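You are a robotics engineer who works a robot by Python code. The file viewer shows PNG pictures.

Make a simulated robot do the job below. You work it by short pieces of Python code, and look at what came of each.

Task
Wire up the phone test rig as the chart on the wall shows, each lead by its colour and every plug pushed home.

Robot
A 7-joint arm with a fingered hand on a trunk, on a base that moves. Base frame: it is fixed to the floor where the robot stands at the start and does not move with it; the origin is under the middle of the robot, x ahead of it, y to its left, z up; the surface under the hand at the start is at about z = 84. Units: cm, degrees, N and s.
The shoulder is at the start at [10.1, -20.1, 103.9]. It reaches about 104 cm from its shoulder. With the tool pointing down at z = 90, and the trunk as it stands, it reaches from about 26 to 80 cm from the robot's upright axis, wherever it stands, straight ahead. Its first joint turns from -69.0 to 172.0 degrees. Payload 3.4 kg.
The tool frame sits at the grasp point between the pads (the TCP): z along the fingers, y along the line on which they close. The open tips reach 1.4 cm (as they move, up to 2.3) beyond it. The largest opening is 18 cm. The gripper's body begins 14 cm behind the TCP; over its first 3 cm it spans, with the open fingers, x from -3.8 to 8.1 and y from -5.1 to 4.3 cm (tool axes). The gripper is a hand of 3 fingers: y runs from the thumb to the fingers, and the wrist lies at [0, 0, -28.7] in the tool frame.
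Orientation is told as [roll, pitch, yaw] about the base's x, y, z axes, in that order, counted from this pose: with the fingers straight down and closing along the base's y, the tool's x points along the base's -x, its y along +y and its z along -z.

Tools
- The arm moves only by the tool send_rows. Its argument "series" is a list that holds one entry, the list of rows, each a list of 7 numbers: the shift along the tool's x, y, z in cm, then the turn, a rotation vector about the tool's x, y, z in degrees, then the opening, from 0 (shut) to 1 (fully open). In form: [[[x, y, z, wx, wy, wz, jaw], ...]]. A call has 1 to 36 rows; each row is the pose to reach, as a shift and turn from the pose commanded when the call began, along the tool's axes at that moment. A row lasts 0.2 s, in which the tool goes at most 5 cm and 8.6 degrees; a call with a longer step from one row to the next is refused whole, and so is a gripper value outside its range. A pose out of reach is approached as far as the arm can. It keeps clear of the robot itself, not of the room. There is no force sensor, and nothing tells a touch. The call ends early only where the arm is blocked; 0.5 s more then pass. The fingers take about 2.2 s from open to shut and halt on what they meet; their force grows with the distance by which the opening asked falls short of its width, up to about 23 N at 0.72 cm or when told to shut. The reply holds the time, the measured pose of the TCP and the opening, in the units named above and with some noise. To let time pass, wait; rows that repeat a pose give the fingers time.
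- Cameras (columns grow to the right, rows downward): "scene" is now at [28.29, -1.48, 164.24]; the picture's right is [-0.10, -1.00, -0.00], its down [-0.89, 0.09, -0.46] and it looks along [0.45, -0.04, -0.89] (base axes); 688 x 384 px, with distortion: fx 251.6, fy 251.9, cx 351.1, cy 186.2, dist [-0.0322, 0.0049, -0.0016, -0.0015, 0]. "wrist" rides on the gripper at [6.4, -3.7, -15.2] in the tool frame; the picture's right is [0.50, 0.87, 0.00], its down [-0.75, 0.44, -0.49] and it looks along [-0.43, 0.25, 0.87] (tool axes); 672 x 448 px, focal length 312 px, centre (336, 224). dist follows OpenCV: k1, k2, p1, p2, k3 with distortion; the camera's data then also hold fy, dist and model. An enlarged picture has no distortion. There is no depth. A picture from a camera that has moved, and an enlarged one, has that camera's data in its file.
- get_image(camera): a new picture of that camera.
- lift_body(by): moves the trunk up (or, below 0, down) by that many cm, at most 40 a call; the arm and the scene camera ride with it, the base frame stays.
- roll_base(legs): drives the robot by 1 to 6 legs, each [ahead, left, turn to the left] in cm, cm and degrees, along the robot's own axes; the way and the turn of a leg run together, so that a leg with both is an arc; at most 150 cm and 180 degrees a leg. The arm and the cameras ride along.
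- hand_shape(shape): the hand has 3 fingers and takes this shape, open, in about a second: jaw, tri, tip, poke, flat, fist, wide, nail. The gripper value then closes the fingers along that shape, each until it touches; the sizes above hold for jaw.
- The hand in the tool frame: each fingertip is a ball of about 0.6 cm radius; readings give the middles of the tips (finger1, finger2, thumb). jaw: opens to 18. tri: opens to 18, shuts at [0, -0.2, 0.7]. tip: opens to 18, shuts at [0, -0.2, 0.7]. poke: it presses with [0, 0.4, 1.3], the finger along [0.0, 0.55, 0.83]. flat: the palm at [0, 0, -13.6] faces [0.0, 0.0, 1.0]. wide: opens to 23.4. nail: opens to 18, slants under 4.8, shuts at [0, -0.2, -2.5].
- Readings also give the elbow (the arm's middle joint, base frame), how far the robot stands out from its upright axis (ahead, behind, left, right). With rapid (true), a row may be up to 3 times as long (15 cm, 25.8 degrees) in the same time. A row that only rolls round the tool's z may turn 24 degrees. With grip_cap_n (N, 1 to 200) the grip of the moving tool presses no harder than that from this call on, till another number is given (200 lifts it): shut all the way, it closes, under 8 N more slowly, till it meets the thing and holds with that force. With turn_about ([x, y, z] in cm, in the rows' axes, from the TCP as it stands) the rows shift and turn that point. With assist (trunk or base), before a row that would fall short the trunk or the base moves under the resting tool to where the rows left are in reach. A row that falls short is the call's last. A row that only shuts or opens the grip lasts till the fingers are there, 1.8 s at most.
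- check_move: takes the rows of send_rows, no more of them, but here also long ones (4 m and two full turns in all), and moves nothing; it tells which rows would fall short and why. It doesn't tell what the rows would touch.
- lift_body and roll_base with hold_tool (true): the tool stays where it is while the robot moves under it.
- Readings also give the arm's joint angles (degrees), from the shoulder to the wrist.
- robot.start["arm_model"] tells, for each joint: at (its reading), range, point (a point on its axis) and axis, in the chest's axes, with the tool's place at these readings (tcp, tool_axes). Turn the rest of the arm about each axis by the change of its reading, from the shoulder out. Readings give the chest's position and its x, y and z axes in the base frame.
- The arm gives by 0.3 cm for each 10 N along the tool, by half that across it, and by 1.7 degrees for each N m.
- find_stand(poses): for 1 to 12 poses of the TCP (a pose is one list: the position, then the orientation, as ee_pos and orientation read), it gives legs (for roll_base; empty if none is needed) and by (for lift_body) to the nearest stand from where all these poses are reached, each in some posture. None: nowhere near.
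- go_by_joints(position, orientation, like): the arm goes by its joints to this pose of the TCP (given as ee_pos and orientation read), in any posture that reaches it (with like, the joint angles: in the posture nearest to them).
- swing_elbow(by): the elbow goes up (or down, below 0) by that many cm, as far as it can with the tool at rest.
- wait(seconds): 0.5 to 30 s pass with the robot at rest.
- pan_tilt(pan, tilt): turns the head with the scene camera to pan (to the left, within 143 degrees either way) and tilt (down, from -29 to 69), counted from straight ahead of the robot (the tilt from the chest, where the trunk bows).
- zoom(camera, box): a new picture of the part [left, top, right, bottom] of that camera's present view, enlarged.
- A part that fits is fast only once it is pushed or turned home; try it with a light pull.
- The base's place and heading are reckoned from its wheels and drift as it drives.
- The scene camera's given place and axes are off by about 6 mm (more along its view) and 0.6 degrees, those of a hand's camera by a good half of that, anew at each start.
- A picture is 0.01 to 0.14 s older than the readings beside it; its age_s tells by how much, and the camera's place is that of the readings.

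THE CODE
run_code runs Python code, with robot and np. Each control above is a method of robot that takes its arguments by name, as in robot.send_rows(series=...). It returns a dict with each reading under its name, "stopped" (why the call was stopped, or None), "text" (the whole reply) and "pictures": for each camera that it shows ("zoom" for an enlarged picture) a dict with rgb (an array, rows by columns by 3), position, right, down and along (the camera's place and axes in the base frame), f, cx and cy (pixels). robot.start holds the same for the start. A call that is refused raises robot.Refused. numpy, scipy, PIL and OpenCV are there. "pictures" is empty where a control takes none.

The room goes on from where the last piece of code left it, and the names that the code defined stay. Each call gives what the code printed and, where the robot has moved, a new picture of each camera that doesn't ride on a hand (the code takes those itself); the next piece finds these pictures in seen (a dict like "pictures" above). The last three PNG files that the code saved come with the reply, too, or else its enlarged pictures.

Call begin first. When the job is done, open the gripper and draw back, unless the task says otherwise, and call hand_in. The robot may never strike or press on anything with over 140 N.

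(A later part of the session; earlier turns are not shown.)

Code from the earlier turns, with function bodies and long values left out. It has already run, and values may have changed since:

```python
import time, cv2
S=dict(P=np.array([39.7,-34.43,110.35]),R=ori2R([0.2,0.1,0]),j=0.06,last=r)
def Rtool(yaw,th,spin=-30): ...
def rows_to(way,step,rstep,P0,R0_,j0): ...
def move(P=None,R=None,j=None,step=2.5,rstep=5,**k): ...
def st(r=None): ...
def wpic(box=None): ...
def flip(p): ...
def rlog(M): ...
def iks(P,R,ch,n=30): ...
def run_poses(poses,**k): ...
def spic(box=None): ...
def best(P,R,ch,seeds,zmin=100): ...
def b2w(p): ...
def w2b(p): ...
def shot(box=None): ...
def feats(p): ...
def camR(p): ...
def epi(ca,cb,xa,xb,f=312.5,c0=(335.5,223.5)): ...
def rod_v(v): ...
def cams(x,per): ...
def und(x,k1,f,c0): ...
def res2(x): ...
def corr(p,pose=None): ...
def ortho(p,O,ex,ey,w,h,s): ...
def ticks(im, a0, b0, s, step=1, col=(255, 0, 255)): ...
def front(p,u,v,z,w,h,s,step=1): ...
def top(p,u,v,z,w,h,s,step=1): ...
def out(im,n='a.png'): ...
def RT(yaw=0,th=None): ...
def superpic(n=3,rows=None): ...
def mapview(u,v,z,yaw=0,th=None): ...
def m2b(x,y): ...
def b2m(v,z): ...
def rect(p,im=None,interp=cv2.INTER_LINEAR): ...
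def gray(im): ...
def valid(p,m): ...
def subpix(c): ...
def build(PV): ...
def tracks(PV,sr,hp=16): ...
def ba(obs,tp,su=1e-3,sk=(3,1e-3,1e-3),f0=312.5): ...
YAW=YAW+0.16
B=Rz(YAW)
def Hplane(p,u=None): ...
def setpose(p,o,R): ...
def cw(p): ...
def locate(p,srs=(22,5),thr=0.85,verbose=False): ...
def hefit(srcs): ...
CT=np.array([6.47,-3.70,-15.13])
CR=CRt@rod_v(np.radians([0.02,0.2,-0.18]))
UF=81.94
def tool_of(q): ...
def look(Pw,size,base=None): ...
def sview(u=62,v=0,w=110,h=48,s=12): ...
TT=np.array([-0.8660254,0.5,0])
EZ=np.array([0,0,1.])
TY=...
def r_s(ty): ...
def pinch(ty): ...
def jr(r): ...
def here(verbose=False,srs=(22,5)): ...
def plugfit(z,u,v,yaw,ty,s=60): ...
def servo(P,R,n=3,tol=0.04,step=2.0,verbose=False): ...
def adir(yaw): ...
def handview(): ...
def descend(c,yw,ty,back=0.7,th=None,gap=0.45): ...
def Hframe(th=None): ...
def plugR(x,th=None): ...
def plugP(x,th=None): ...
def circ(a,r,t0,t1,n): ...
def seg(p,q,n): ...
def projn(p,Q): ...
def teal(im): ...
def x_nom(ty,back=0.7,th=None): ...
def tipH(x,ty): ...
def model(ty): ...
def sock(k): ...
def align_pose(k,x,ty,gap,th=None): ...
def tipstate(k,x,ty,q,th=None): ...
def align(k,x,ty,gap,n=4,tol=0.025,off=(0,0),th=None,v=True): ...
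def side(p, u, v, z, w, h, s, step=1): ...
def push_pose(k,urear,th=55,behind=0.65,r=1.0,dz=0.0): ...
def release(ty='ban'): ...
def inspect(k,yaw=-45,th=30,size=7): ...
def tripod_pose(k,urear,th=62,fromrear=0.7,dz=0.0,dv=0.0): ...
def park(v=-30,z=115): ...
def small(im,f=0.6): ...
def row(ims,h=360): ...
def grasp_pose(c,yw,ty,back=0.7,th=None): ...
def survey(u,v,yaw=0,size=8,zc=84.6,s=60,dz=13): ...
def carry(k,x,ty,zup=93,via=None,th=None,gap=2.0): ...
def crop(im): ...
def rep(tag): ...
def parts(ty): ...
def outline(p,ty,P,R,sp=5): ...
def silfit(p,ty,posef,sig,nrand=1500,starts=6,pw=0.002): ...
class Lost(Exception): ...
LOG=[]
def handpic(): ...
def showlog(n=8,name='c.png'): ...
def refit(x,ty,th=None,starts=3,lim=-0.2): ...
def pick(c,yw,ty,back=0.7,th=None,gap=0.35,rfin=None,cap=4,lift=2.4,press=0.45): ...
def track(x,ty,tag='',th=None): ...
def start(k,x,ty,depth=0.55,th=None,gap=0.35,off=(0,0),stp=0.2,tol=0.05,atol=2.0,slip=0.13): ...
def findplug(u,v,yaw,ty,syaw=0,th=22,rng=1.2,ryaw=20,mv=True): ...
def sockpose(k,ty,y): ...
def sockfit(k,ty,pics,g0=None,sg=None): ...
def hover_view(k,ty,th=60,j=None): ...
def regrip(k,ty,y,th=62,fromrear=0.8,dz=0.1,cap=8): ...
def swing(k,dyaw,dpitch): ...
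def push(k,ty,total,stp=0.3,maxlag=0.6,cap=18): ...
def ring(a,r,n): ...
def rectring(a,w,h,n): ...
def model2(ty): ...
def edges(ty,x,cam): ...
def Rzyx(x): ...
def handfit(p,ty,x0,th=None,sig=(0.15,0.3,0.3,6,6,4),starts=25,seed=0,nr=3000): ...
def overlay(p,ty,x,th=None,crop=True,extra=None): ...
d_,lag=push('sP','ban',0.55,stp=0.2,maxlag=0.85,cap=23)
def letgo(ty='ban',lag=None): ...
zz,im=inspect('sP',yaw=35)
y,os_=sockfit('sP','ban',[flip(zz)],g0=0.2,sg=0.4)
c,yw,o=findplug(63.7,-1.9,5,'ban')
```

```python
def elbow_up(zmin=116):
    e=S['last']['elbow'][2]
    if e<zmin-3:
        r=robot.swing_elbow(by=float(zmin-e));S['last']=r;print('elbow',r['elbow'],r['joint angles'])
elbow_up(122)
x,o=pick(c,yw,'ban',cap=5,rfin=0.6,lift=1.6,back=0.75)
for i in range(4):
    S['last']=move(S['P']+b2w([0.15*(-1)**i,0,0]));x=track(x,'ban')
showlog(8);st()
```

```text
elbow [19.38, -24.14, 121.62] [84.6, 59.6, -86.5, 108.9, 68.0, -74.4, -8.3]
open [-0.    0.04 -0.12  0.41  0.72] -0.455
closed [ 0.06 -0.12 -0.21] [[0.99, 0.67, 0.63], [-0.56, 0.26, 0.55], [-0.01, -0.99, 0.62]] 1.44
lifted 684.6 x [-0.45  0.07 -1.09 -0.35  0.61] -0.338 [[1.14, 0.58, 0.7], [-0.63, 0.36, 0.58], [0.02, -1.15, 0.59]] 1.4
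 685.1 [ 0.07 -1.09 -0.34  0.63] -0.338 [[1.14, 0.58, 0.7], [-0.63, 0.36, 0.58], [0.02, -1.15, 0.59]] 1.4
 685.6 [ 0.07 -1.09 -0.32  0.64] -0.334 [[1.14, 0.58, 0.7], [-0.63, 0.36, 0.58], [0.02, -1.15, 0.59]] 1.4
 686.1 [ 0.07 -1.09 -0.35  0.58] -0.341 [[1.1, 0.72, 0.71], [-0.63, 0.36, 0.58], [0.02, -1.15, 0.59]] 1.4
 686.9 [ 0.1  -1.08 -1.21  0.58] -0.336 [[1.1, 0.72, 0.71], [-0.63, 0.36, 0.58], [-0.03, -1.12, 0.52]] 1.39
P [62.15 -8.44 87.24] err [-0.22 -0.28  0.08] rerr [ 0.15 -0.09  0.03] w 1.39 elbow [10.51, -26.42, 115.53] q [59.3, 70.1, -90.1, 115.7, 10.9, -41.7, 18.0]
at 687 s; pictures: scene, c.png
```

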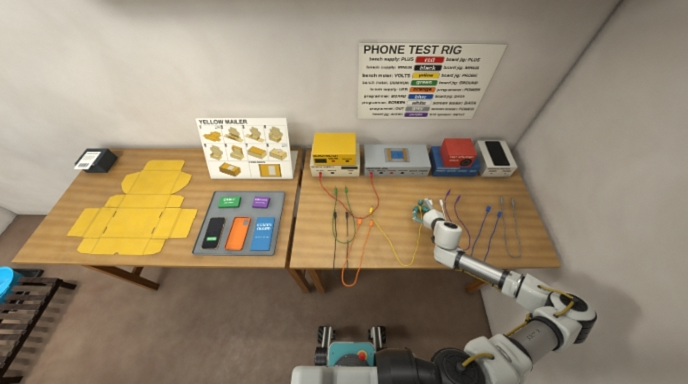

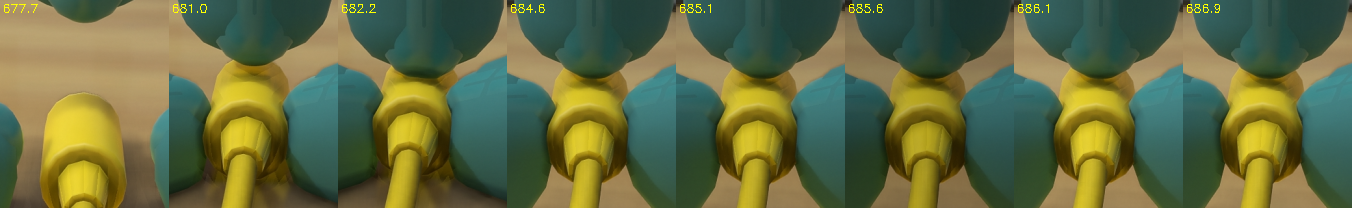

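```python
def carry(k,x,ty,up=4,via=None,th=None,gap=1.3,lift=None):
    P,R=align_pose(k,x,ty,gap,th);Pb=w2b(P);C=w2b(S['P']);zc=Pb[2]+up
    way=[(b2w([min(C[0],76),C[1],min(zc,C[2]+3 if lift is None else C[2]+lift)]),S['R'],S['j'])]+[(b2w(w_),R,S['j']) for w_ in (via or [])]+[(b2w([Pb[0],Pb[1],zc]),R,S['j'])]
    run_poses(rows_to(way,1.2,4,S['P'],S['R'],S['j']));x=track(x,ty,'over',th)
    P,R=align_pose(k,x,ty,gap,th);move(P,R,step=1.0);return x
def start(k,x,ty,depth=0.6,th=None,gap=0.3,off=(0,0),tol=0.06,atol=3.0,n=4):
    for i in range(n+1):
        x,hp,f_=refit(x,ty,th);q=here();tip,ang=tipstate(k,x,ty,q,th);print('al',S['last']['clock'],tip,ang,x[1:],round(f_,2))
        if i==n or (np.abs(tip[1:]-off).max()<tol and abs(tip[0]+gap)<0.15 and np.abs(ang).max()<atol): break
        P,R=align_pose(k,x,ty,gap,th);P=P+b2w([0,*off]);Pm,Rm=tool_of(q)
        if np.abs(ang).max()<atol*0.6: move(S['P']+b2w(np.r_[-gap,off]-tip),step=0.5)
        else: move(S['P']+P-Pm,R@Rm.T@S['R'],step=0.5,rstep=2)
    ims=[overlay(hp,ty,x,th)];d0=tip[0];P0=tool_of(q)[0];C0=S['P'].copy()
    move(S['P']+b2w([0.02-d0,*((np.array(off)-tip[1:])*0.8)]),step=0.35)
    x,hp,f_=refit(x,ty,th);q=here();tip,ang=tipstate(k,x,ty,q,th);d=d0+w2b(tool_of(q)[0]-P0)[0];print(' d',round(d,2),'tip',tip[1:],'ang',ang,'x',x[1:],round(f_,2))
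    move(S['P']+b2w([depth-d,*(np.clip(np.array(off)-tip[1:],-.1,.1)*0.8)]),step=0.3)
    x,hp,f_=refit(x,ty,th,lim=0);q=here();tip,ang=tipstate(k,x,ty,q,th);d=d0+w2b(tool_of(q)[0]-P0)[0];lag=w2b(S['P']-C0-tool_of(q)[0]+P0)
    print(' d',round(d,2),'tip',tip[1:],'ang',ang,'x',x[1:],'lag',lag,round(f_,2))
    ims.append(overlay(hp,ty,x,th));return x,d,ims
x=carry('jR',x,'ban');x,d,ims=start('jR',x,'ban');out(row(ims,360));showlog(6)
```

```text
over 691.3 [ 0.11 -1.07 -2.61  2.22] -0.316 [[1.01, 0.69, 0.72], [-0.7, 0.29, 0.62], [-0.03, -1.12, 0.52]] 1.34
al 692.8 [-1.48 -0.25 -0.05] [ 0.63 -1.15  0.19] [ 0.09 -1.05 -1.85  0.88] -0.32
al 694.0 [-0.19 -0.01 -0.02] [ 0.85 -1.    0.2 ] [ 0.09 -1.05 -1.63  1.01] -0.32
 d -0.06 tip [0.06 0.  ] ang [ 2.09 -0.5   0.24] x [ 0.07 -1.09 -0.37  1.46] -0.32
 d 0.43 tip [0.01 0.01] ang [2.39 1.37 0.26] x [ 0.03 -1.23 -0.08  3.31] lag [ 0.25 -0.   -0.03] -0.33
at 695 s; pictures: scene, a.png, c.png
```

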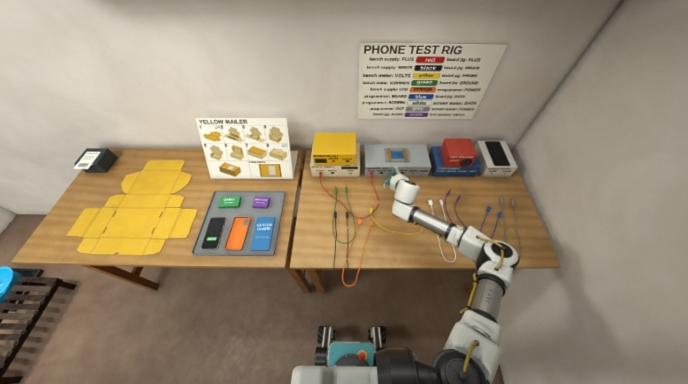

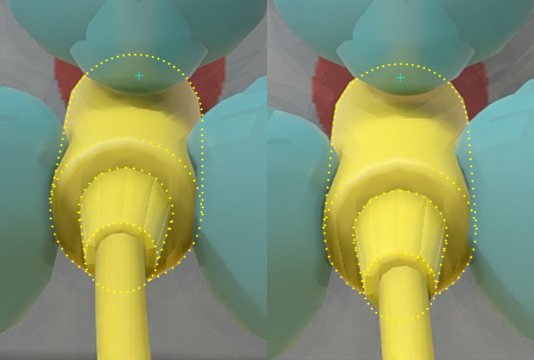

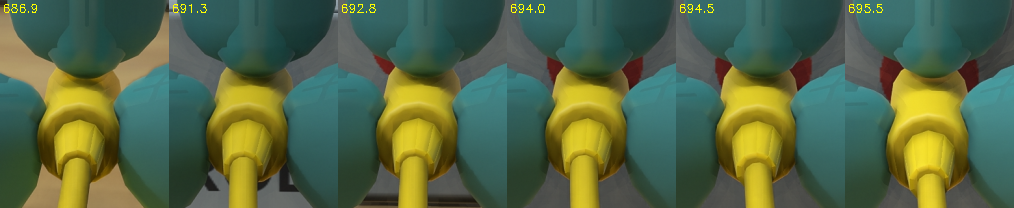

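```python
def regrip_here(k,ty,gap,th=61,fromrear=0.65,dz=0.15,cap=10,sg=0.25):
    move(j=jr(r_s(ty)+0.4));S['last']=robot.wait(seconds=0.5);handpic()
    q=here();z=flip(look(sock(k)-b2w([2.4,0,0]),4.5,q));y,os_=sockfit(k,ty,[z],g0=gap,sg=sg)
    y[0]=gap
    Pr,Rr=sockpose(k,ty,y);R=RT(y[1]*0.7,th);P=Pr+Rr@[fromrear,0,dz]-R@(0.7*EZ);Pm,Rm=tool_of(q)
    move(S['P']+P-Pm,R@Rm.T@S['R'],step=0.3,rstep=3);servo(P,R,n=1);handpic()
    r=move(j=0,grip_cap_n=cap);r=S['last']=robot.wait(seconds=0.7)
    if abs(y[1])>2 or abs(y[2])>3: swing(k,y[1]*0.7,y[2]*0.5)
    hp=handpic();q=here();P,R=tool_of(q);Hf=R@Hframe(th);x0=np.r_[Hf.T@(sockpose(k,ty,[gap,0,0])[0]-P),0,0,0][:5 if TY[ty]['rnd'] else 6]
    x,res=handfit(hp,ty,x0,th,sig=(1e-4,0.15,0.15,7,7,4),starts=6,nr=1500);tip,ang=tipstate(k,x,ty,q,th)
    print('regripped tip',tip,'ang',ang,round(res[0][0],2),r['fingertips']);return x,tip,ang,[os_[0],overlay(hp,ty,x,th)]
def push(k,ty,total,stp=0.25,maxlag=0.8,cap=23):
    move(grip_cap_n=cap);S['last']=robot.wait(seconds=0.5);handpic();q=here();P0=tool_of(q)[0];C0=S['P'].copy();L=[]
    for i in range(14):
        r=move(S['P']+b2w([stp,0,0]),step=0.3);q=here();P=tool_of(q)[0];d=w2b(P-P0);lag=w2b(S['P']-C0)-d;handpic();L.append((round(d[0],2),round(lag[0],2)))
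        if lag[0]>maxlag or d[0]>total+0.6 or not S['ok']: break
    print('push adv,lag',[(float(a),float(b)) for a,b in L],'side',d[1:],r['fingertips']);return d,lag
move(S['P']+b2w([0.2,0,-0.1]),step=0.3);handpic()
x,tip,ang,ims=regrip_here('jR','ban',1.0);out(row(ims,360));showlog(5)
```

```text
in socket: gap,yaw,pitch [1.04 0.64 4.41] -0.636
regripped tip [0.4  0.   0.06] ang [-0.43 -0.23 -0.3 ] -0.28 [[0.86, 0.56, 0.64], [-1.06, 0.57, 0.71], [0.02, -1.04, 0.58]]
at 704 s; pictures: scene, a.png, c.png
```

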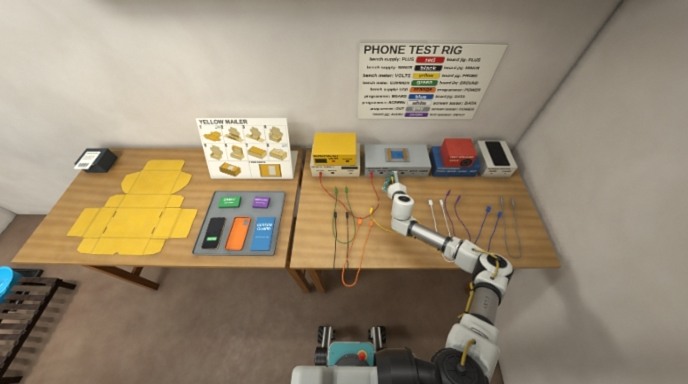

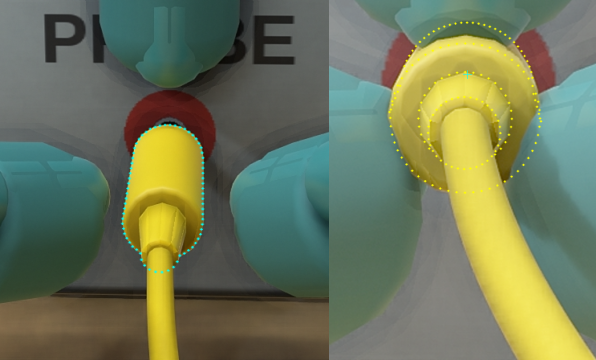

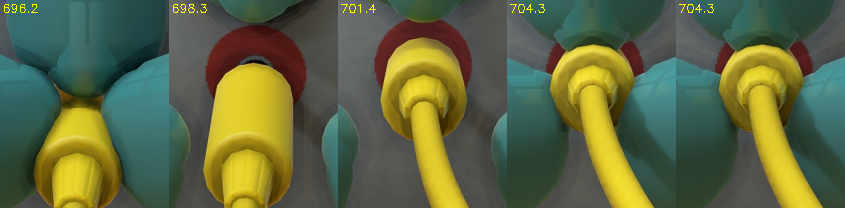

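```python
def finish(k,ty,gap,yaw=-40,maxlag=0.8):
    d_,lag=push(k,ty,gap,maxlag=maxlag);letgo(ty,lag);return check_home(k,ty,yaw)
def check_home(k,ty,yaw=-40):
    zz,im=inspect(k,yaw=yaw);z=flip(zz)
    gs=np.arange(-0.15,TY[ty]['pin']+0.1,0.02);I=cv2.GaussianBlur((z['rgb'].astype(np.float32)/255)**0.6,(0,0),1.2);pin0=TY[ty]['pin'];sc=[]
    for g in gs:
        TY[ty]['pin']=0.16;q_,nn=outline(z,ty,*sockpose(k,ty,[g,0,0]));TY[ty]['pin']=pin0
        sm=lambda q:cv2.remap(I,q[None].astype(np.float32),None,cv2.INTER_LINEAR)[0]
        sc.append(np.mean(np.sqrt(np.linalg.norm(sm(q_+2*nn)-sm(q_-2*nn),axis=1))))
    g=gs[np.argmax(sc)];print(k,'gap',round(g,2),round(max(sc),2))
    y=int(420/2-(UF-3.6-(UF-2))*70);im=im.copy();cv2.line(im,(60,y),(100,y),(0,255,255),1);cv2.line(im,(180,y),(220,y),(0,255,255),1)
    return g,row([z['rgb'][60:400,150:520],im],340)
g,o=finish('jR','ban',1.0);out(o);showlog(8)
```

```text
push adv,lag [(0.02, 0.23), (0.36, 0.14), (0.44, 0.31), (0.54, 0.46), (0.77, 0.48), (0.81, 0.69), (1.19, 0.56), (1.29, 0.71), (1.33, 0.92)] side [-0.02 -0.01] [[0.91, 0.34, 0.63], [-0.71, 0.54, 0.45], [-0.07, -1.01, 0.58]]
jR gap -0.03 0.52
at 718 s; pictures: scene, a.png, c.png
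```

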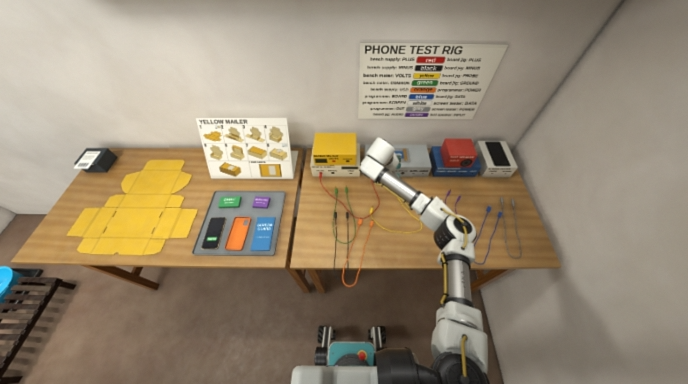

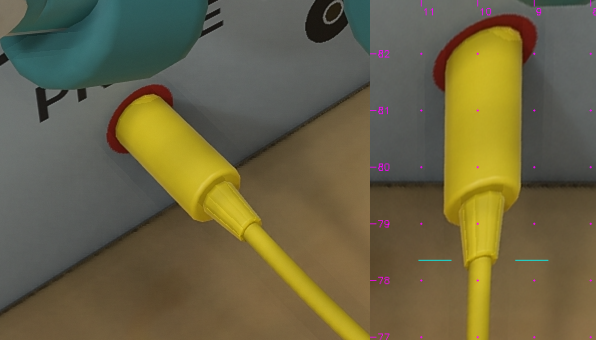

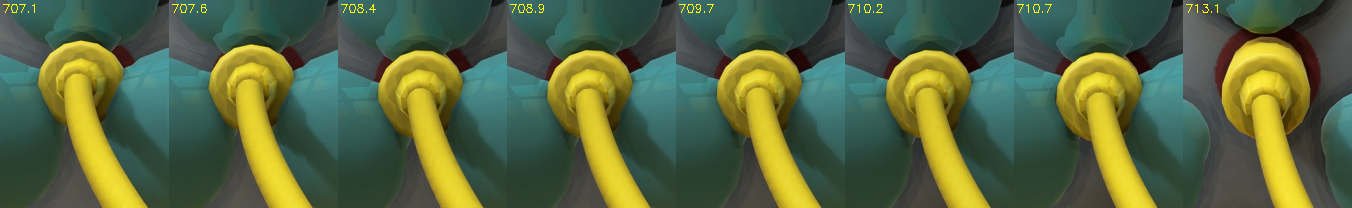

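```python
def park(v=-30,z=112):
    P=w2b(S['P'])
    if P[2]<97: move(b2w([min(P[0],76),P[1],98]),step=2.5)
    move(b2w([68,v,z]),RT(-10,40),step=4,rstep=7);elbow_up(122)
park();out(sview(v=16,u=60,w=72,h=48,s=12),'b.png')
```

```text
at 722 s; pictures: scene, b.png
```

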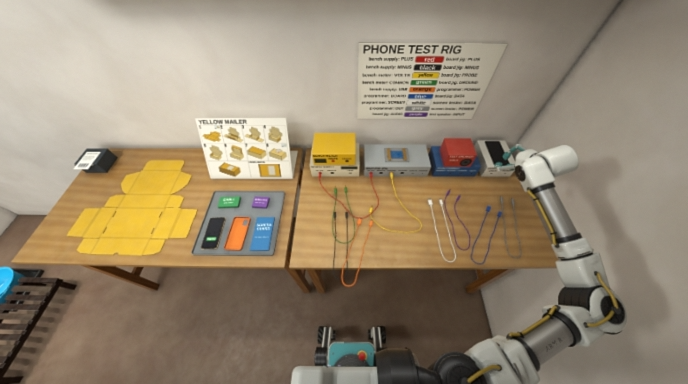

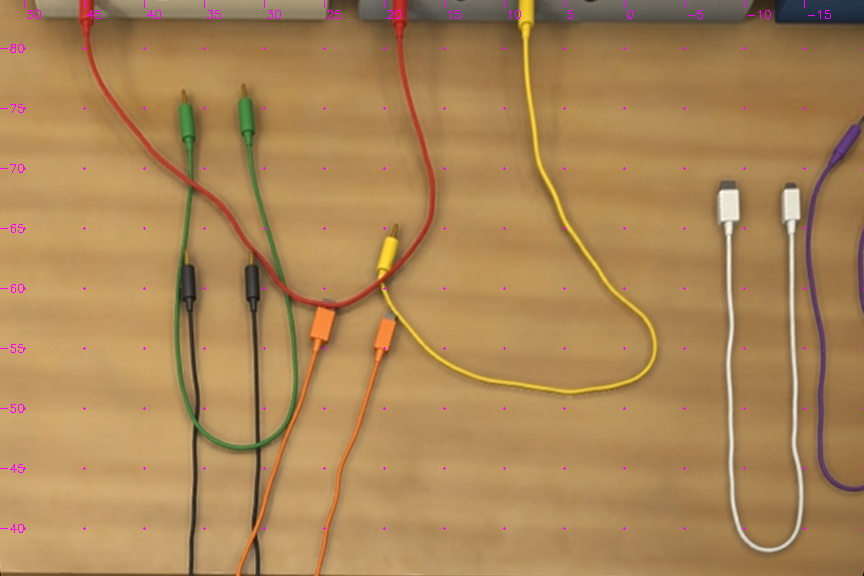

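```python
def area(u,v,w=24,h=16,s=36,th=12,z=100):
    P=w2b(S['P'])
    if P[2]<95: move(b2w([min(P[0],75),P[1],96]),step=2.5)
    move(b2w([min(u+5,74),v,z]),RT(0,th),step=3.5,rstep=7);S['last']=robot.wait(seconds=0.5);elbow_up(118)
    q=here();zz=look(b2w([u,v,84.5]),max(h,w/1.5)*0.95,q);return top(zz,u,v,84.5,w,h,s,2)
out(area(60,27,w=28,h=16))
```

```text
at 726 s; pictures: scene, a.png
```

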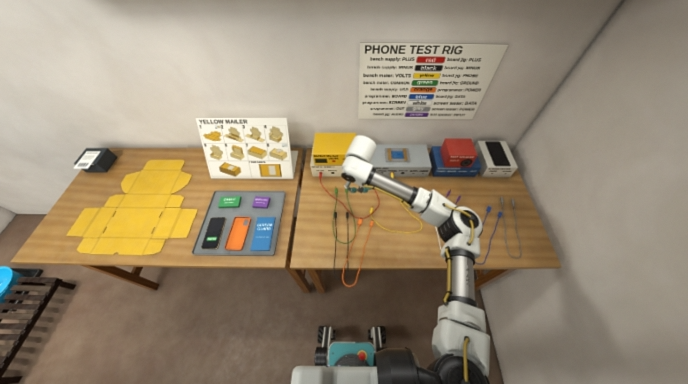

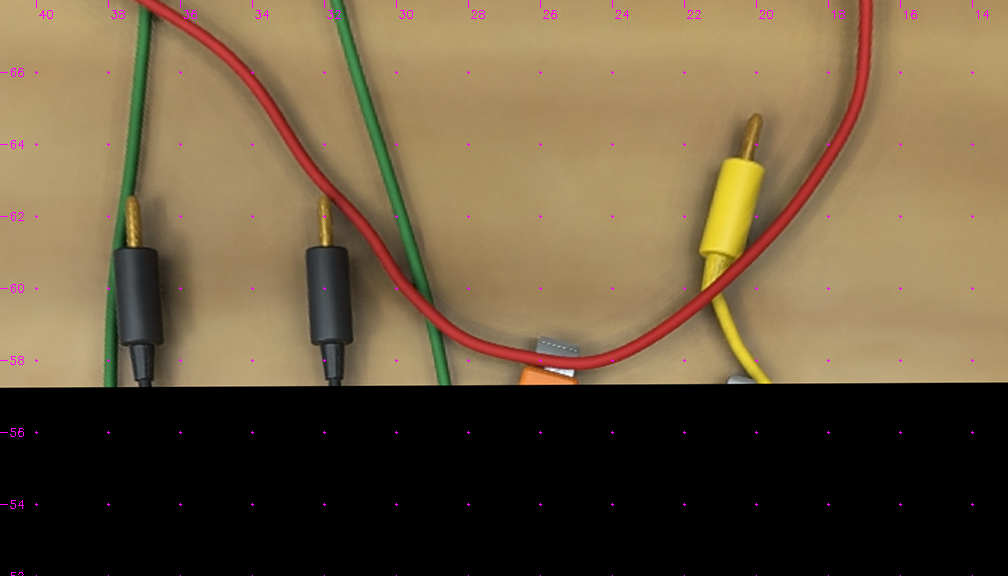

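```python
def Rvert(yaw,th=0): return Rtool(YAW+yaw,th,-30)   # top finger towards yaw
Rv=Rvert(30)   # one finger ahead of the cable, two behind
Rv=Rvert(-30)  # finger at yaw -150 (behind), two ahead
Pc=b2w([58.6,22.9,85.45])+0.35*adir(-150)
move(Pc+[0,0,5],Rv,j=jr(1.35),rstep=7);q=servo(Pc+[0,0,2],Rv,n=1);a=flip(wpic([264,152,408,248]))['rgb']
move(S['P']-[0,0,2],step=0.6);S['last']=robot.wait(seconds=0.5);b=flip(wpic([264,152,408,248]))['rgb']
r=move(j=0,grip_cap_n=4);r=robot.wait(seconds=0.7);print(r['fingertips'],r['gripper_width'])
move(S['P']+[0,0,3],step=0.7);c_=flip(wpic([236,122,436,255]))['rgb'];out(row([a,b,c_],280))
```

```text
locate: few 3
[[0.81, 0.43, 0.63], [-0.84, 0.44, 0.74], [-0.05, -0.04, 0.61]] 0.0
at 736 s; pictures: scene, a.png
```

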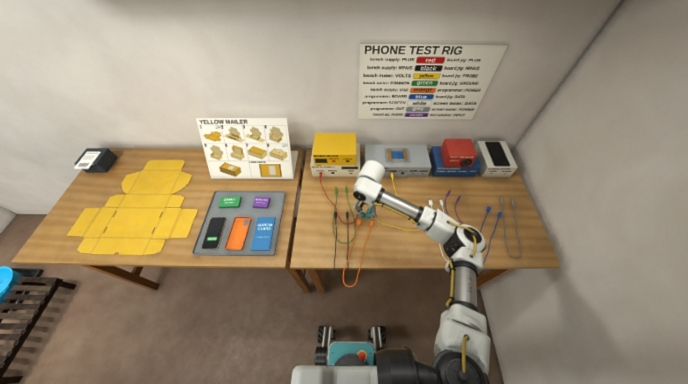

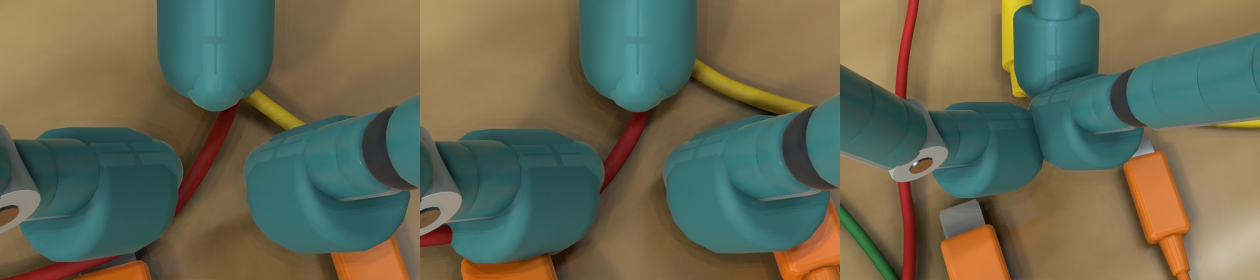

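```python
move(S['P']+[0,0,5],j=jr(1.8));park();out(sview(v=22,u=62,w=60,h=42,s=12),'b.png')
```

```text
at 743 s; pictures: scene, b.png
```

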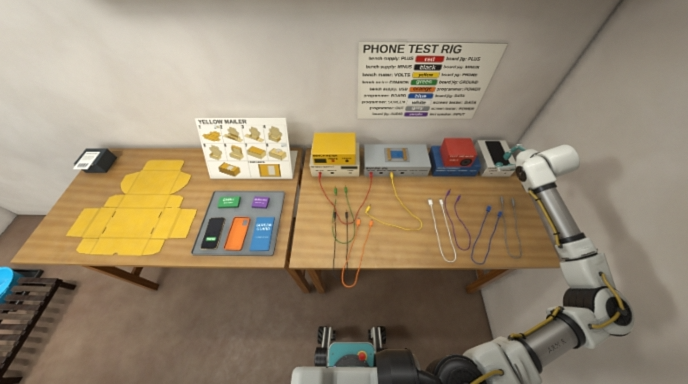

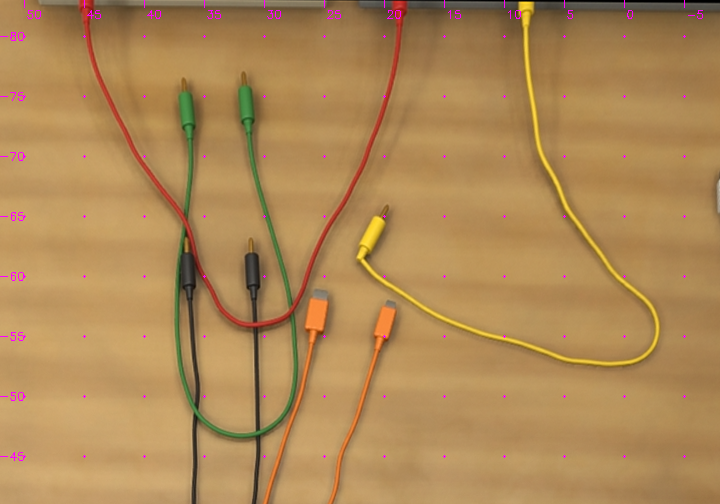

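```python
c,yw,o=findplug(73.7,32.5,3,'ban');out(o[60:400,150:520],'b.png');move(S['P']-b2w([2,0,0]));elbow_up(118)
x,o=pick(c,yw,'ban',cap=5,rfin=0.6,lift=2.4,back=0.75)
move(b2w([72,31,94]),step=1.2);x=track(x,'ban','up')
move(b2w([72,22,97]),step=1.2);x=track(x,'ban','22')
move(b2w([72,12,97]),step=1.2);x=track(x,'ban','12')
move(b2w([75,3,96]),step=1.2);x=track(x,'ban','3')
showlog(6)
```

```text
plug [73.48 32.5 ] 5.7 -0.355
open [-0.    0.09 -0.04  0.09  0.1 ] -0.424
closed [-0.03 -0.17 -0.17] [[0.98, 0.67, 0.7], [-0.68, 0.31, 0.38], [-0.04, -1.14, 0.62]] 1.53
lifted 764.9 x [-0.36  0.   -1.14  2.4   0.5 ] -0.307 [[1.16, 0.58, 0.71], [-0.73, 0.37, 0.53], [0.01, -1.23, 0.69]] 1.43
up 766.5 [ 0.05 -1.12 -0.82  3.33] -0.296 [[0.99, 0.67, 0.68], [-0.73, 0.37, 0.53], [0.01, -1.23, 0.69]] 1.39
22 768.5 [ 0.02 -1.17  1.08  5.37] -0.316 [[1.05, 0.62, 0.71], [-0.73, 0.37, 0.53], [0.01, -1.23, 0.69]] 1.44
12 771.9 [ 0.07 -1.16 -1.33  5.99] -0.311 [[1.1, 0.7, 0.7], [-0.73, 0.37, 0.53], [0.12, -1.25, 0.56]] 1.43
3 774.0 [ 0.07 -1.17 -1.71  5.85] -0.281 [[1.1, 0.7, 0.7], [-0.73, 0.37, 0.53], [0.12, -1.25, 0.56]] 1.43
at 774 s; pictures: scene, b.png, c.png
```

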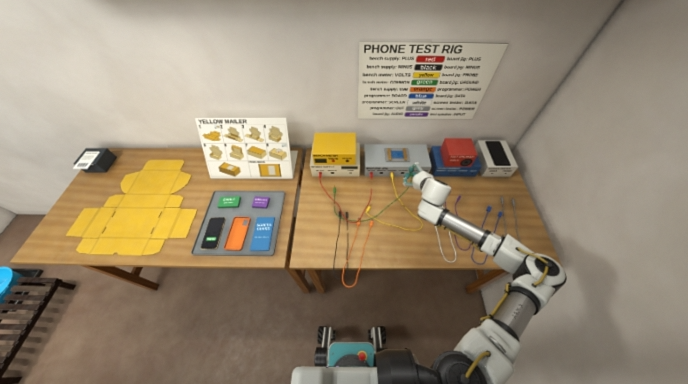

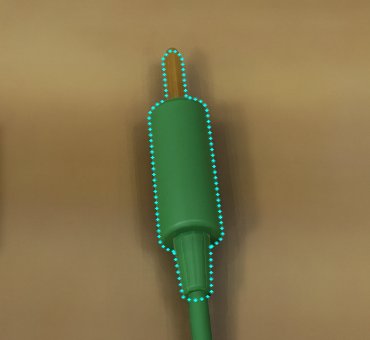

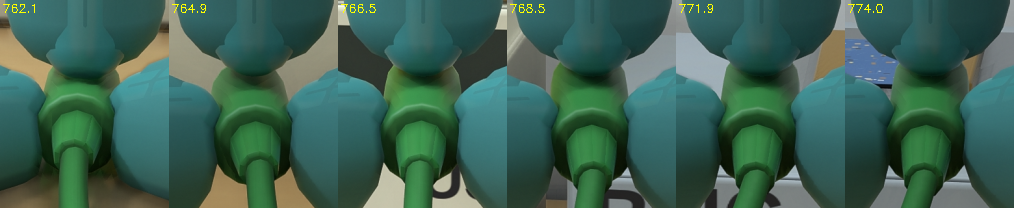

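```python
P,R=align_pose('jG',x,'ban',1.3);move(P+[0,0,4],R,step=1.2,rstep=3);x=track(x,'ban','over');P,R=align_pose('jG',x,'ban',1.3);move(P,R,step=1)
x,d,ims=start('jG',x,'ban',depth=0.62);out(row(ims,300));showlog(6)
```

```text
over 779.4 [ 0.08 -1.15 -2.89  5.62] -0.264 [[0.97, 0.69, 0.68], [-0.55, 0.44, 0.46], [0.12, -1.25, 0.56]] 1.38
al 782.5 [-1.47 -0.26 -0.16] [ 0.13 -0.35 -0.13] [ 0.07 -1.15 -2.63  5.44] -0.26
al 783.7 [-0.36 -0.09 -0.02] [-0.24 -0.81 -0.19] [ 0.07 -1.16 -2.98  4.96] -0.27
al 784.4 [-0.33  0.    0.02] [-0.22 -0.68 -0.18] [ 0.07 -1.15 -2.95  5.12] -0.27
 d 0.07 tip [-0.    0.03] ang [-0.19 -0.16 -0.15] x [ 0.07 -1.16 -2.93  5.68] -0.27
 d 0.48 tip [-0.    0.02] ang [ 0.82  2.25 -0.09] x [ 0.04 -1.31 -1.9   8.17] lag [0.09 0.04 0.02] -0.28
at 786 s; pictures: scene, a.png, c.png
```

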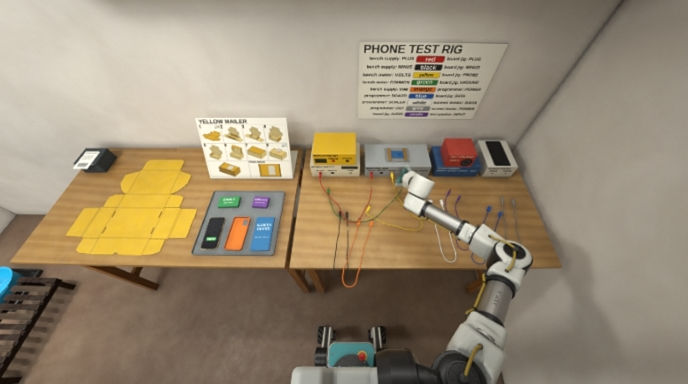

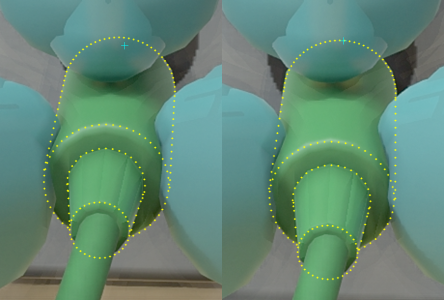

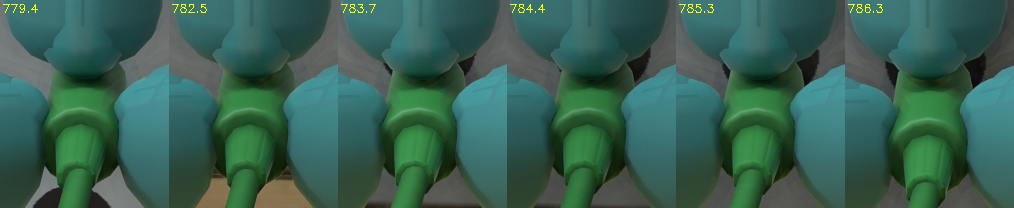

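```python
move(S['P']+b2w([0.2,0,-0.1]),step=0.3);handpic()
x,tip,ang,ims=regrip_here('jG','ban',1.05);out(row(ims,300));showlog(5)
```

```text
in socket: gap,yaw,pitch [ 1.06 -0.3   4.45] -0.467
regripped tip [ 0.34  0.02 -0.31] ang [-0.97 -3.99  0.1 ] -0.24 [[0.86, 0.62, 0.73], [-0.92, 0.55, 0.75], [0.05, -1.12, 0.6]]
at 795 s; pictures: scene, a.png, c.png
```

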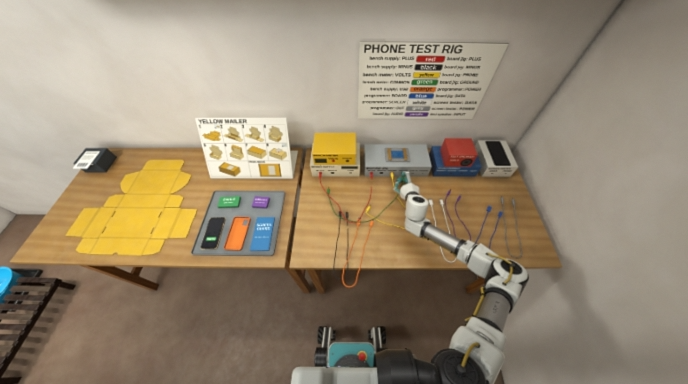

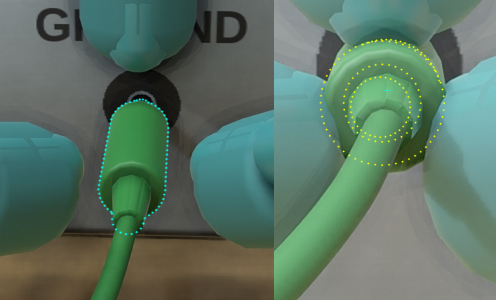

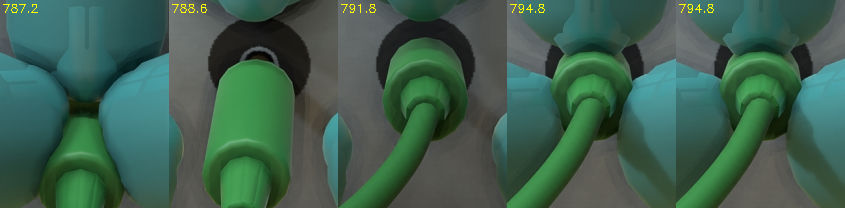

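```python
def push(k,ty,total,stp=0.25,maxlag=0.85,cap=23):
    move(grip_cap_n=cap);S['last']=robot.wait(seconds=0.5);handpic();q=here();P0=tool_of(q)[0];C0=S['P'].copy();L=[]
    for i in range(14):
        r=move(S['P']+b2w([stp,0,0]),step=0.3);q=here();P=tool_of(q)[0];d=w2b(P-P0);lag=w2b(S['P']-C0)-d;handpic();L.append((round(d[0],2),round(lag[0],2)))
        if lag[0]>maxlag or d[0]>total+0.6 or not S['ok'] or (lag[0]>0.55 and d[0]<total-0.65): break
    print('push adv,lag',[(float(a),float(b)) for a,b in L],'side',d[1:],r['fingertips']);return d,lag
g,o=finish('jG','ban',1.05,yaw=35,maxlag=0.85);out(o);park();out(sview(v=22,u=62,w=60,h=42,s=12),'b.png')
```

```text
push adv,lag [(0.1, 0.15), (0.22, 0.28), (0.59, 0.16), (0.62, 0.38), (0.86, 0.39), (1.0, 0.5), (1.26, 0.49), (1.38, 0.62), (1.44, 0.81), (2.27, 0.23)] side [-0.19  0.48] [[-0.27, 0.72, 0.37], [-0.07, -0.14, 0.13], [-0.04, -0.8, 0.43]]
jG gap 0.03 0.42
at 814 s; pictures: scene, a.png, b.png
```

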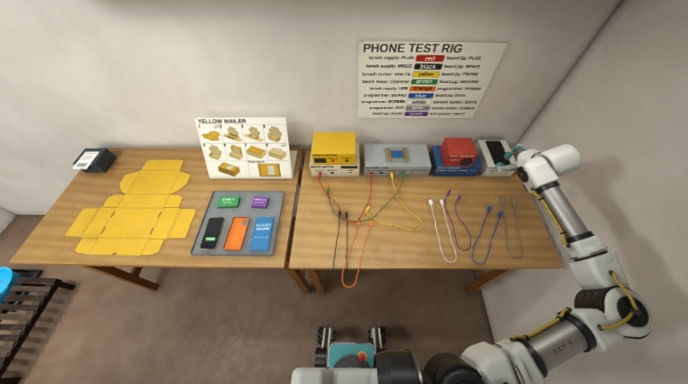

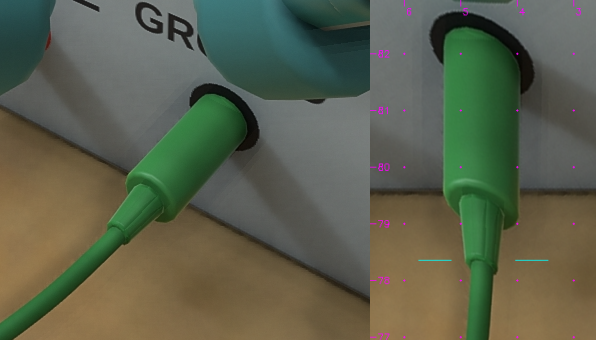

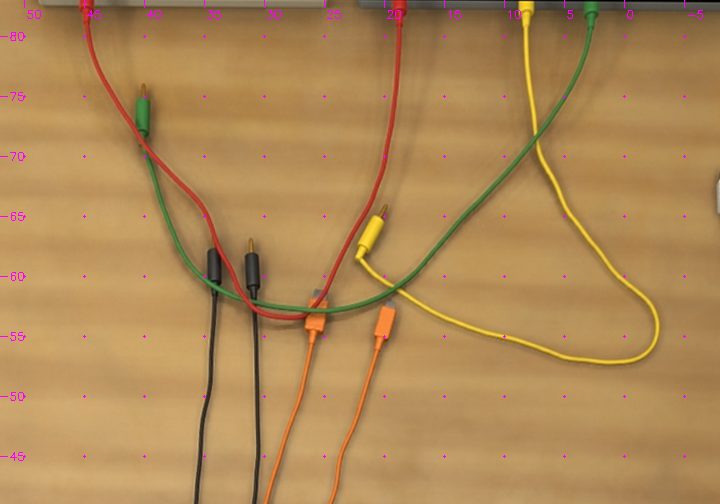

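```python
def push(k,ty,total,stp=0.25,maxlag=0.85,cap=23):
    move(grip_cap_n=cap);S['last']=robot.wait(seconds=0.5);handpic();q=here();P0=tool_of(q)[0];C0=S['P'].copy();L=[]
    for i in range(14):
        r=move(S['P']+b2w([stp,0,0]),step=0.3);q=here();P=tool_of(q)[0];d=w2b(P-P0);lag=w2b(S['P']-C0)-d;handpic();L.append((round(d[0],2),round(lag[0],2)))
        if lag[0]>maxlag or d[0]>total+0.5 or (d[0]>total+0.2 and lag[0]>0.6) or not S['ok'] or (lag[0]>0.55 and d[0]<total-0.65): break
    print('push adv,lag',[(float(a),float(b)) for a,b in L],'side',d[1:],r['fingertips']);return d,lag
c,yw,o=findplug(56.6,26,-8,'A',th=15,rng=0.9);out(o);st()
```

```text
plug [56.21 26.52] -9.6 -0.378
P [58.67 19.58 95.46] err [-0.36 -0.3  -0.04] rerr [-0.01  0.2  -0.1 ] w 2.43 elbow [33.26, -11.67, 127.48] q [100.1, 31.1, -101.3, 114.5, 77.8, -79.2, 25.2]
at 820 s; pictures: scene, a.png
```

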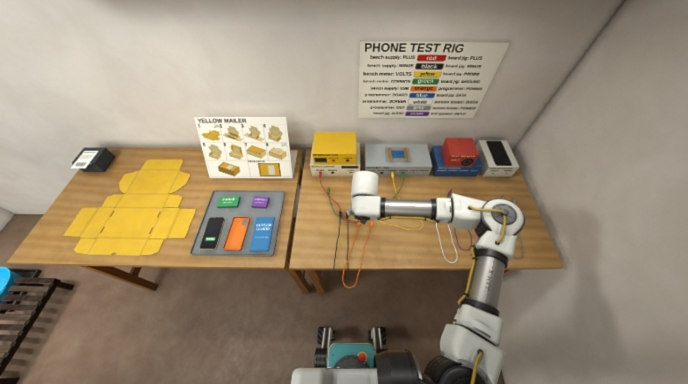

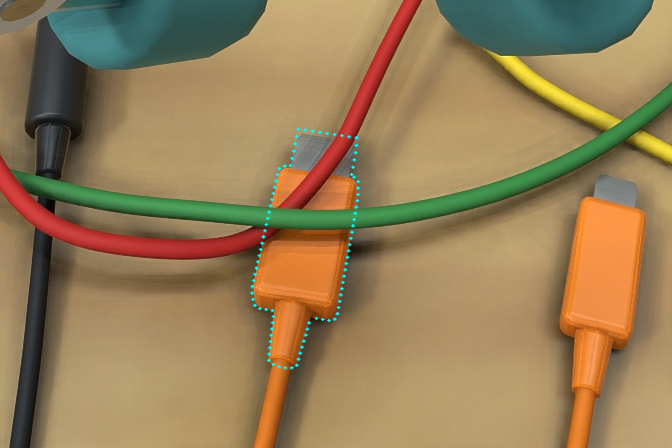

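```python
def drag(c,yw,dvec,back=1.85,cap=4,th=None,r0=1.45):
    R=RT(yw,th);Pg=b2w([c[0],c[1],84.67])-back*adir(yw)-R@(0.7*EZ-0.5*1.0*TT)
    move(Pg+[0,0,6],R,j=jr(r0),rstep=7);move(Pg+[0,0,1.6],step=1.5);servo(Pg+[0,0,1.6],R,n=1);move(S['P']-[0,0,1.65],step=0.6);handpic()
    r=move(j=0,grip_cap_n=cap);r=S['last']=robot.wait(seconds=0.7);handpic();print(r['fingertips'],r['gripper_width'])
    move(S['P']+[0,0,0.15]);move(S['P']+b2w([*dvec,0]),step=0.5);handpic();move(j=jr(r0+0.2));move(S['P']+[0,0,4],step=1)
drag(c,yw,[-4.4,0.7]);showlog(3)
c,yw,o=findplug(c[0]-4.2,c[1]+0.7,yw,'A',th=15,rng=1.2);out(o)
```

```text
[[0.59, 0.41, 0.69], [-0.42, 0.45, 0.74], [0.03, -0.38, 0.63]] 0.0
plug [53.45 26.91] -15.6 -0.372
at 836 s; pictures: scene, c.png, a.png
```

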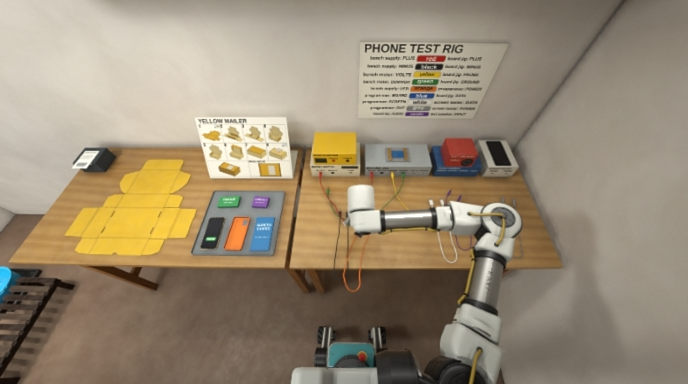

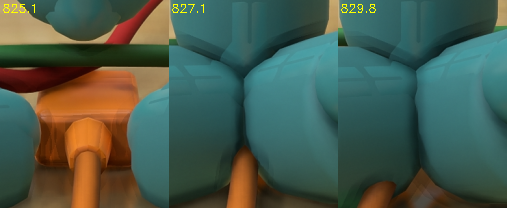

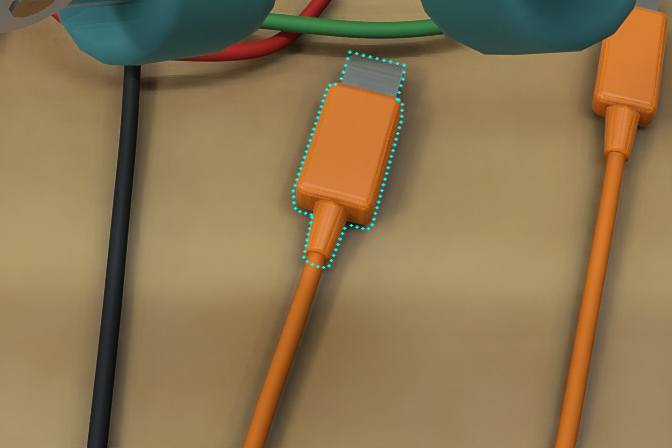

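```python
Pg,Rg=descend(c,yw,'A',back=0.75,gap=0.35)
hp=handpic();x0=x_nom('A',0.75);x0[2]-=0.55;print(x0)
xo,res=handfit(hp,'A',x0,sig=(1e-4,0.2,0.2,4,1e-3,1e-3),starts=4,nr=1000);print(xo,res[0][0])
out(np.hstack([overlay(hp,'A',xo,crop=False)[400:896,400:944],cv2.resize(hp['rgb'],None,fx=2,fy=2,interpolation=cv2.INTER_CUBIC)[400:896,400:944]]))
```

```text
[-0.53  0.   -1.82  0.    0.    0.  ]
[-0.53 -0.02 -1.86 -0.57  0.    0.  ] -0.37160712004678426
Traceback (most recent call last):
  File "code99", line 5, in <module>
    out(np.hstack([overlay(hp,'A',xo,crop=False)[400:896,400:944],cv2.resize(hp['rgb'],None,fx=2,fy=2,interpolation=cv2.INTER_CUBIC)[400:896,400:944]]))
        ~~~~~~~~~^^^^^^^^^^^^^^^^^^^^^^^^^^^^^^^^^^^^^^^^^^^^^^^^^^^^^^^^^^^^^^^^^^^^^^^^^^^^^^^^^^^^^^^^^^^^^^^^^^^^^^^^^^^^^^^^^^^^^^^^^^^^^^^^^^^^^^
ValueError: all the input array dimensions except for the concatenation axis must match exactly, but along dimension 0, the array at index 0 has size 220 and the array at index 1 has size 496
at 842 s; pictures: scene, 1591_zoom.png
```

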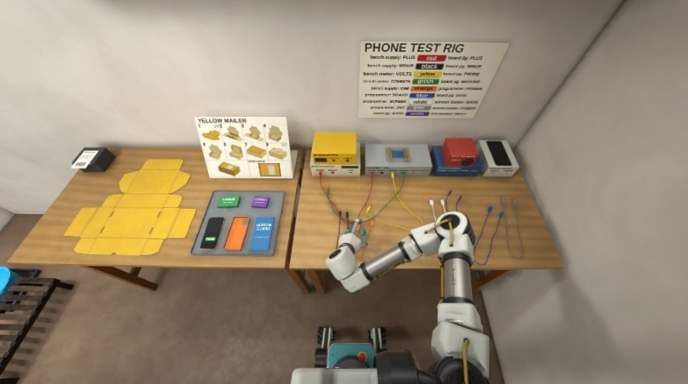

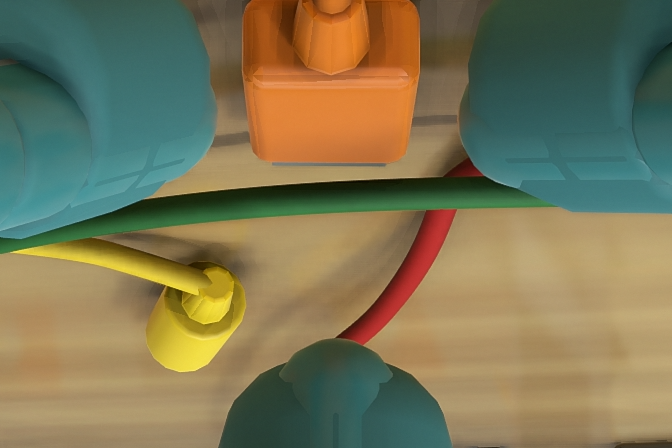

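```python
def handpic():
    z=corr(wpic([279,154,391,228.67]));p=flip(setpose(z,CT,CR));LOG.append((S['last'].get('clock'),p['rgb'][70:390,206:466].copy()));del LOG[:-40];return p
def overlay(p,ty,x,th=None,y0=200):
    Pm,_=edges(ty,x,Rzyx(x).T@(Hframe(th).T@p['position']-x[:3]));im=cv2.resize((255*(p['rgb']/255.)**0.6).astype(np.uint8),None,fx=2,fy=2,interpolation=cv2.INTER_CUBIC)
    uv=projn(p,plugP(x,th)+Pm@plugR(x,th).T)*2+0.5
    for a in uv: cv2.circle(im,tuple(np.round(a*16).astype(int)),24,(255,0,255),-1,cv2.LINE_AA,4)
    t=projn(p,(plugP(x,th)+plugR(x,th)@[2.6+TY[ty]['pin'],0,0])[None])[0]*2
    cv2.drawMarker(im,tuple(t.astype(int)),(0,255,255),cv2.MARKER_CROSS,14,1)
    return im[y0:y0+640,432:912]
def dimfit(hp,ty,x,keys,a_free=False):
    T=TY[ty]
    for k_,d_ in (('r1',.36),('r2',.262)): T.setdefault(k_,d_)
    sig=(1e-4,0.05,0.05,1.5,1e-3,1e-3)
    def ev():
        T.pop('m2',None);x2,res=handfit(hp,ty,x,sig=sig,starts=1,nr=60);return res[0][0],x2
    for it in range(2):
        for k_ in keys:
            b=None;v0=T[k_]
            for d_ in np.array([-3,-2,-1,0,1,2,3])*(0.025 if k_ in 'wh' else 0.014)/(it+1):
                T[k_]=v0+d_
                if T['rnd'] and k_=='w': T['h']=T['w']
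                f_,x2=ev()
                if b is None or f_<b[0]: b=(f_,T[k_],x2)
            T[k_]=b[1];x=b[2]
            if T['rnd']: T['h']=T['w']
    T.pop('m2',None);print({k_:round(T[k_],3) for k_ in keys},x,round(b[0],3));return x
hp=handpic();xo=dimfit(hp,'A',xo,['w','h','r1','r2'])
x2,res=handfit(hp,'A',xo,sig=(1e-4,0.1,0.1,4,4,3),starts=4,nr=500);print(x2,res[0][0])
out(overlay(hp,'A',xo,y0=256))
```

```text
{'w': np.float64(1.6), 'h': np.float64(0.788), 'r1': np.float64(0.346), 'r2': np.float64(0.255)} [-0.53 -0.02 -1.86 -0.51 -0.   -0.  ] -0.456
[-0.53 -0.02 -1.86 -0.74  0.16 -0.76] -0.45744123167843836
at 842 s; pictures: a.png
```

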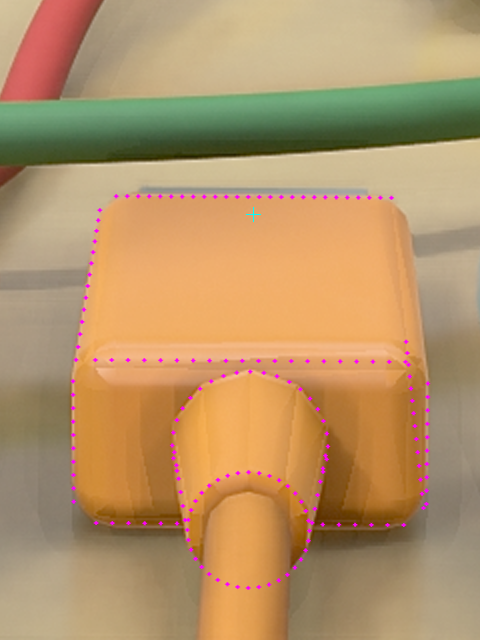

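```python
TY['A'].update(w=1.6,h=0.79)
def edges(ty,x,cam):
    T=TY[ty]
    if 'm2' not in T: T['m2']=model2(ty)
    Pm,Tm,ID=T['m2'];w,h=T['w']/2,T['h']/2;r1,r2=T.get('r1',0.36),T.get('r2',0.262)
    def at(a): return Pm[:,1:]+(cam[1:]-Pm[:,1:])*((a-Pm[:,0])/(cam[0]-Pm[:,0]))[:,None]
    vis=np.ones(len(Pm),bool);q=at(2.3)
    vis&=~((ID==1)&((np.hypot(*q.T)<w-0.002) if T['rnd'] else ((np.abs(q[:,0])<w-0.0005)&(np.abs(q[:,1])<h-0.0005))))
    for a,r in ((-0.3,r1-0.03),(-0.65,(r1+r2)/2-0.015),(-1.0,r2)): vis&=~((ID<3)&(np.hypot(*at(a).T)<r))
    P,Tn=[Pm[vis]],[Tm[vis]];d=cam[1:]/np.linalg.norm(cam[1:]);n=np.array([d[1],-d[0]]);off=np.linalg.norm(cam[1:])/-cam[0]
    k=int(np.clip(off*50,0,14))
    if k>1:
        for s_ in (1,-1):
            e=s_*n*w if T['rnd'] else np.array([s_*(w-0.005),h-0.07])
            a,b=seg((0.15,*e),(2.45,*e),k);P.append(a);Tn.append(b)
            if k>8: a,b=seg((-0.1,*(s_*n*(r1-.012))),(-0.9,*(s_*n*(r2+.012))),6);P.append(a);Tn.append(b)
    return np.vstack(P),np.vstack(Tn)
def closeup(Pg,yw,ty,back=0.75,th=None,cap=5,lift=2.4,press=0.45):
    rs=r_s(ty)
    move(S['P']-[0,0,0.5],step=0.5)
    move(j=jr(rs+0.15),grip_cap_n=2);move(S['P']-[0,0,press],step=0.3);move(j=jr(rs-0.02));S['last']=robot.wait(seconds=0.5);handpic()
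    move(j=0,grip_cap_n=cap);r=S['last']=robot.wait(seconds=0.7);q=here();e=B.T@(tool_of(q)[0]-Pg);print('closed',e,r['fingertips'],r['gripper_width']);handpic()
    move(S['P']+[0,0,1.2],step=0.4);move(S['P']+[0,0,lift-0.8],step=0.6);r=S['last']=robot.wait(seconds=0.5)
    x0=x_nom(ty,back,th);x0[0]+=0.05-(B@e)@adir(yw);x0[2]-=0.15
    hp=handpic();x,res=handfit(hp,ty,x0,th,sig=(1e-4,0.2,0.2,6,6,4),starts=4,nr=1500);print('lifted',r['clock'],'x',x,round(res[0][0],3),r['fingertips'],r['gripper_width'])
    if res[0][0]>-0.2: out(overlay(hp,ty,x,th));showlog();raise Lost('pick')
    return x,overlay(hp,ty,x,th)
def pick(c,yw,ty,back=0.75,th=None,gap=0.35,cap=5,lift=2.4,press=0.45):
    Pg,Rg=descend(c,yw,ty,back,th,gap)
    x0=x_nom(ty,back,th);x0[2]-=0.55;hp=handpic();xo,res=handfit(hp,ty,x0,th,sig=(1e-4,0.2,0.15,5,1.5,1),starts=4,nr=1000);print('open',xo-x0,round(res[0][0],3))
    if res[0][0]>-0.2 or abs(xo[1])>0.25 or abs(xo[2]-x0[2])>0.2: out(overlay(hp,ty,xo,th));raise Lost('not between fingers')
    return closeup(Pg,yw,ty,back,th,cap,lift,press)
x,o=closeup(Pg,yw,'A',lift=1.6)
move(grip_cap_n=10);S['last']=robot.wait(seconds=1.5);x=track(x,'A','10N');S['last']=robot.wait(seconds=2);x=track(x,'A','10N')
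out(row([o,overlay(handpic(),'A',x)],320));showlog(6)
```

```text
closed [ 0.06 -0.07 -0.23] [[1.11, 0.93, 0.51], [-0.59, 0.21, 0.36], [-0.06, -1.31, 0.57]] 1.99
lifted 850.4 x [-0.56  0.02 -1.3   0.46 -0.3  -0.56] -0.378 [[1.32, 0.73, 0.71], [-0.9, 0.54, 0.62], [-0.04, -1.5, 0.67]] 1.86
10N 852.5 [ 0.13 -1.18 -2.72 -0.05  1.02] -0.336 [[1.2, 0.74, 0.68], [-0.63, 0.32, 0.46], [0.03, -1.26, 0.69]] 1.64
10N 854.5 [ 0.08 -1.24 -1.19 -0.17 -1.03] -0.359 [[1.26, 0.81, 0.67], [-0.63, 0.32, 0.46], [-0.02, -1.43, 0.7]] 1.65
at 855 s; pictures: scene, a.png, c.png
```

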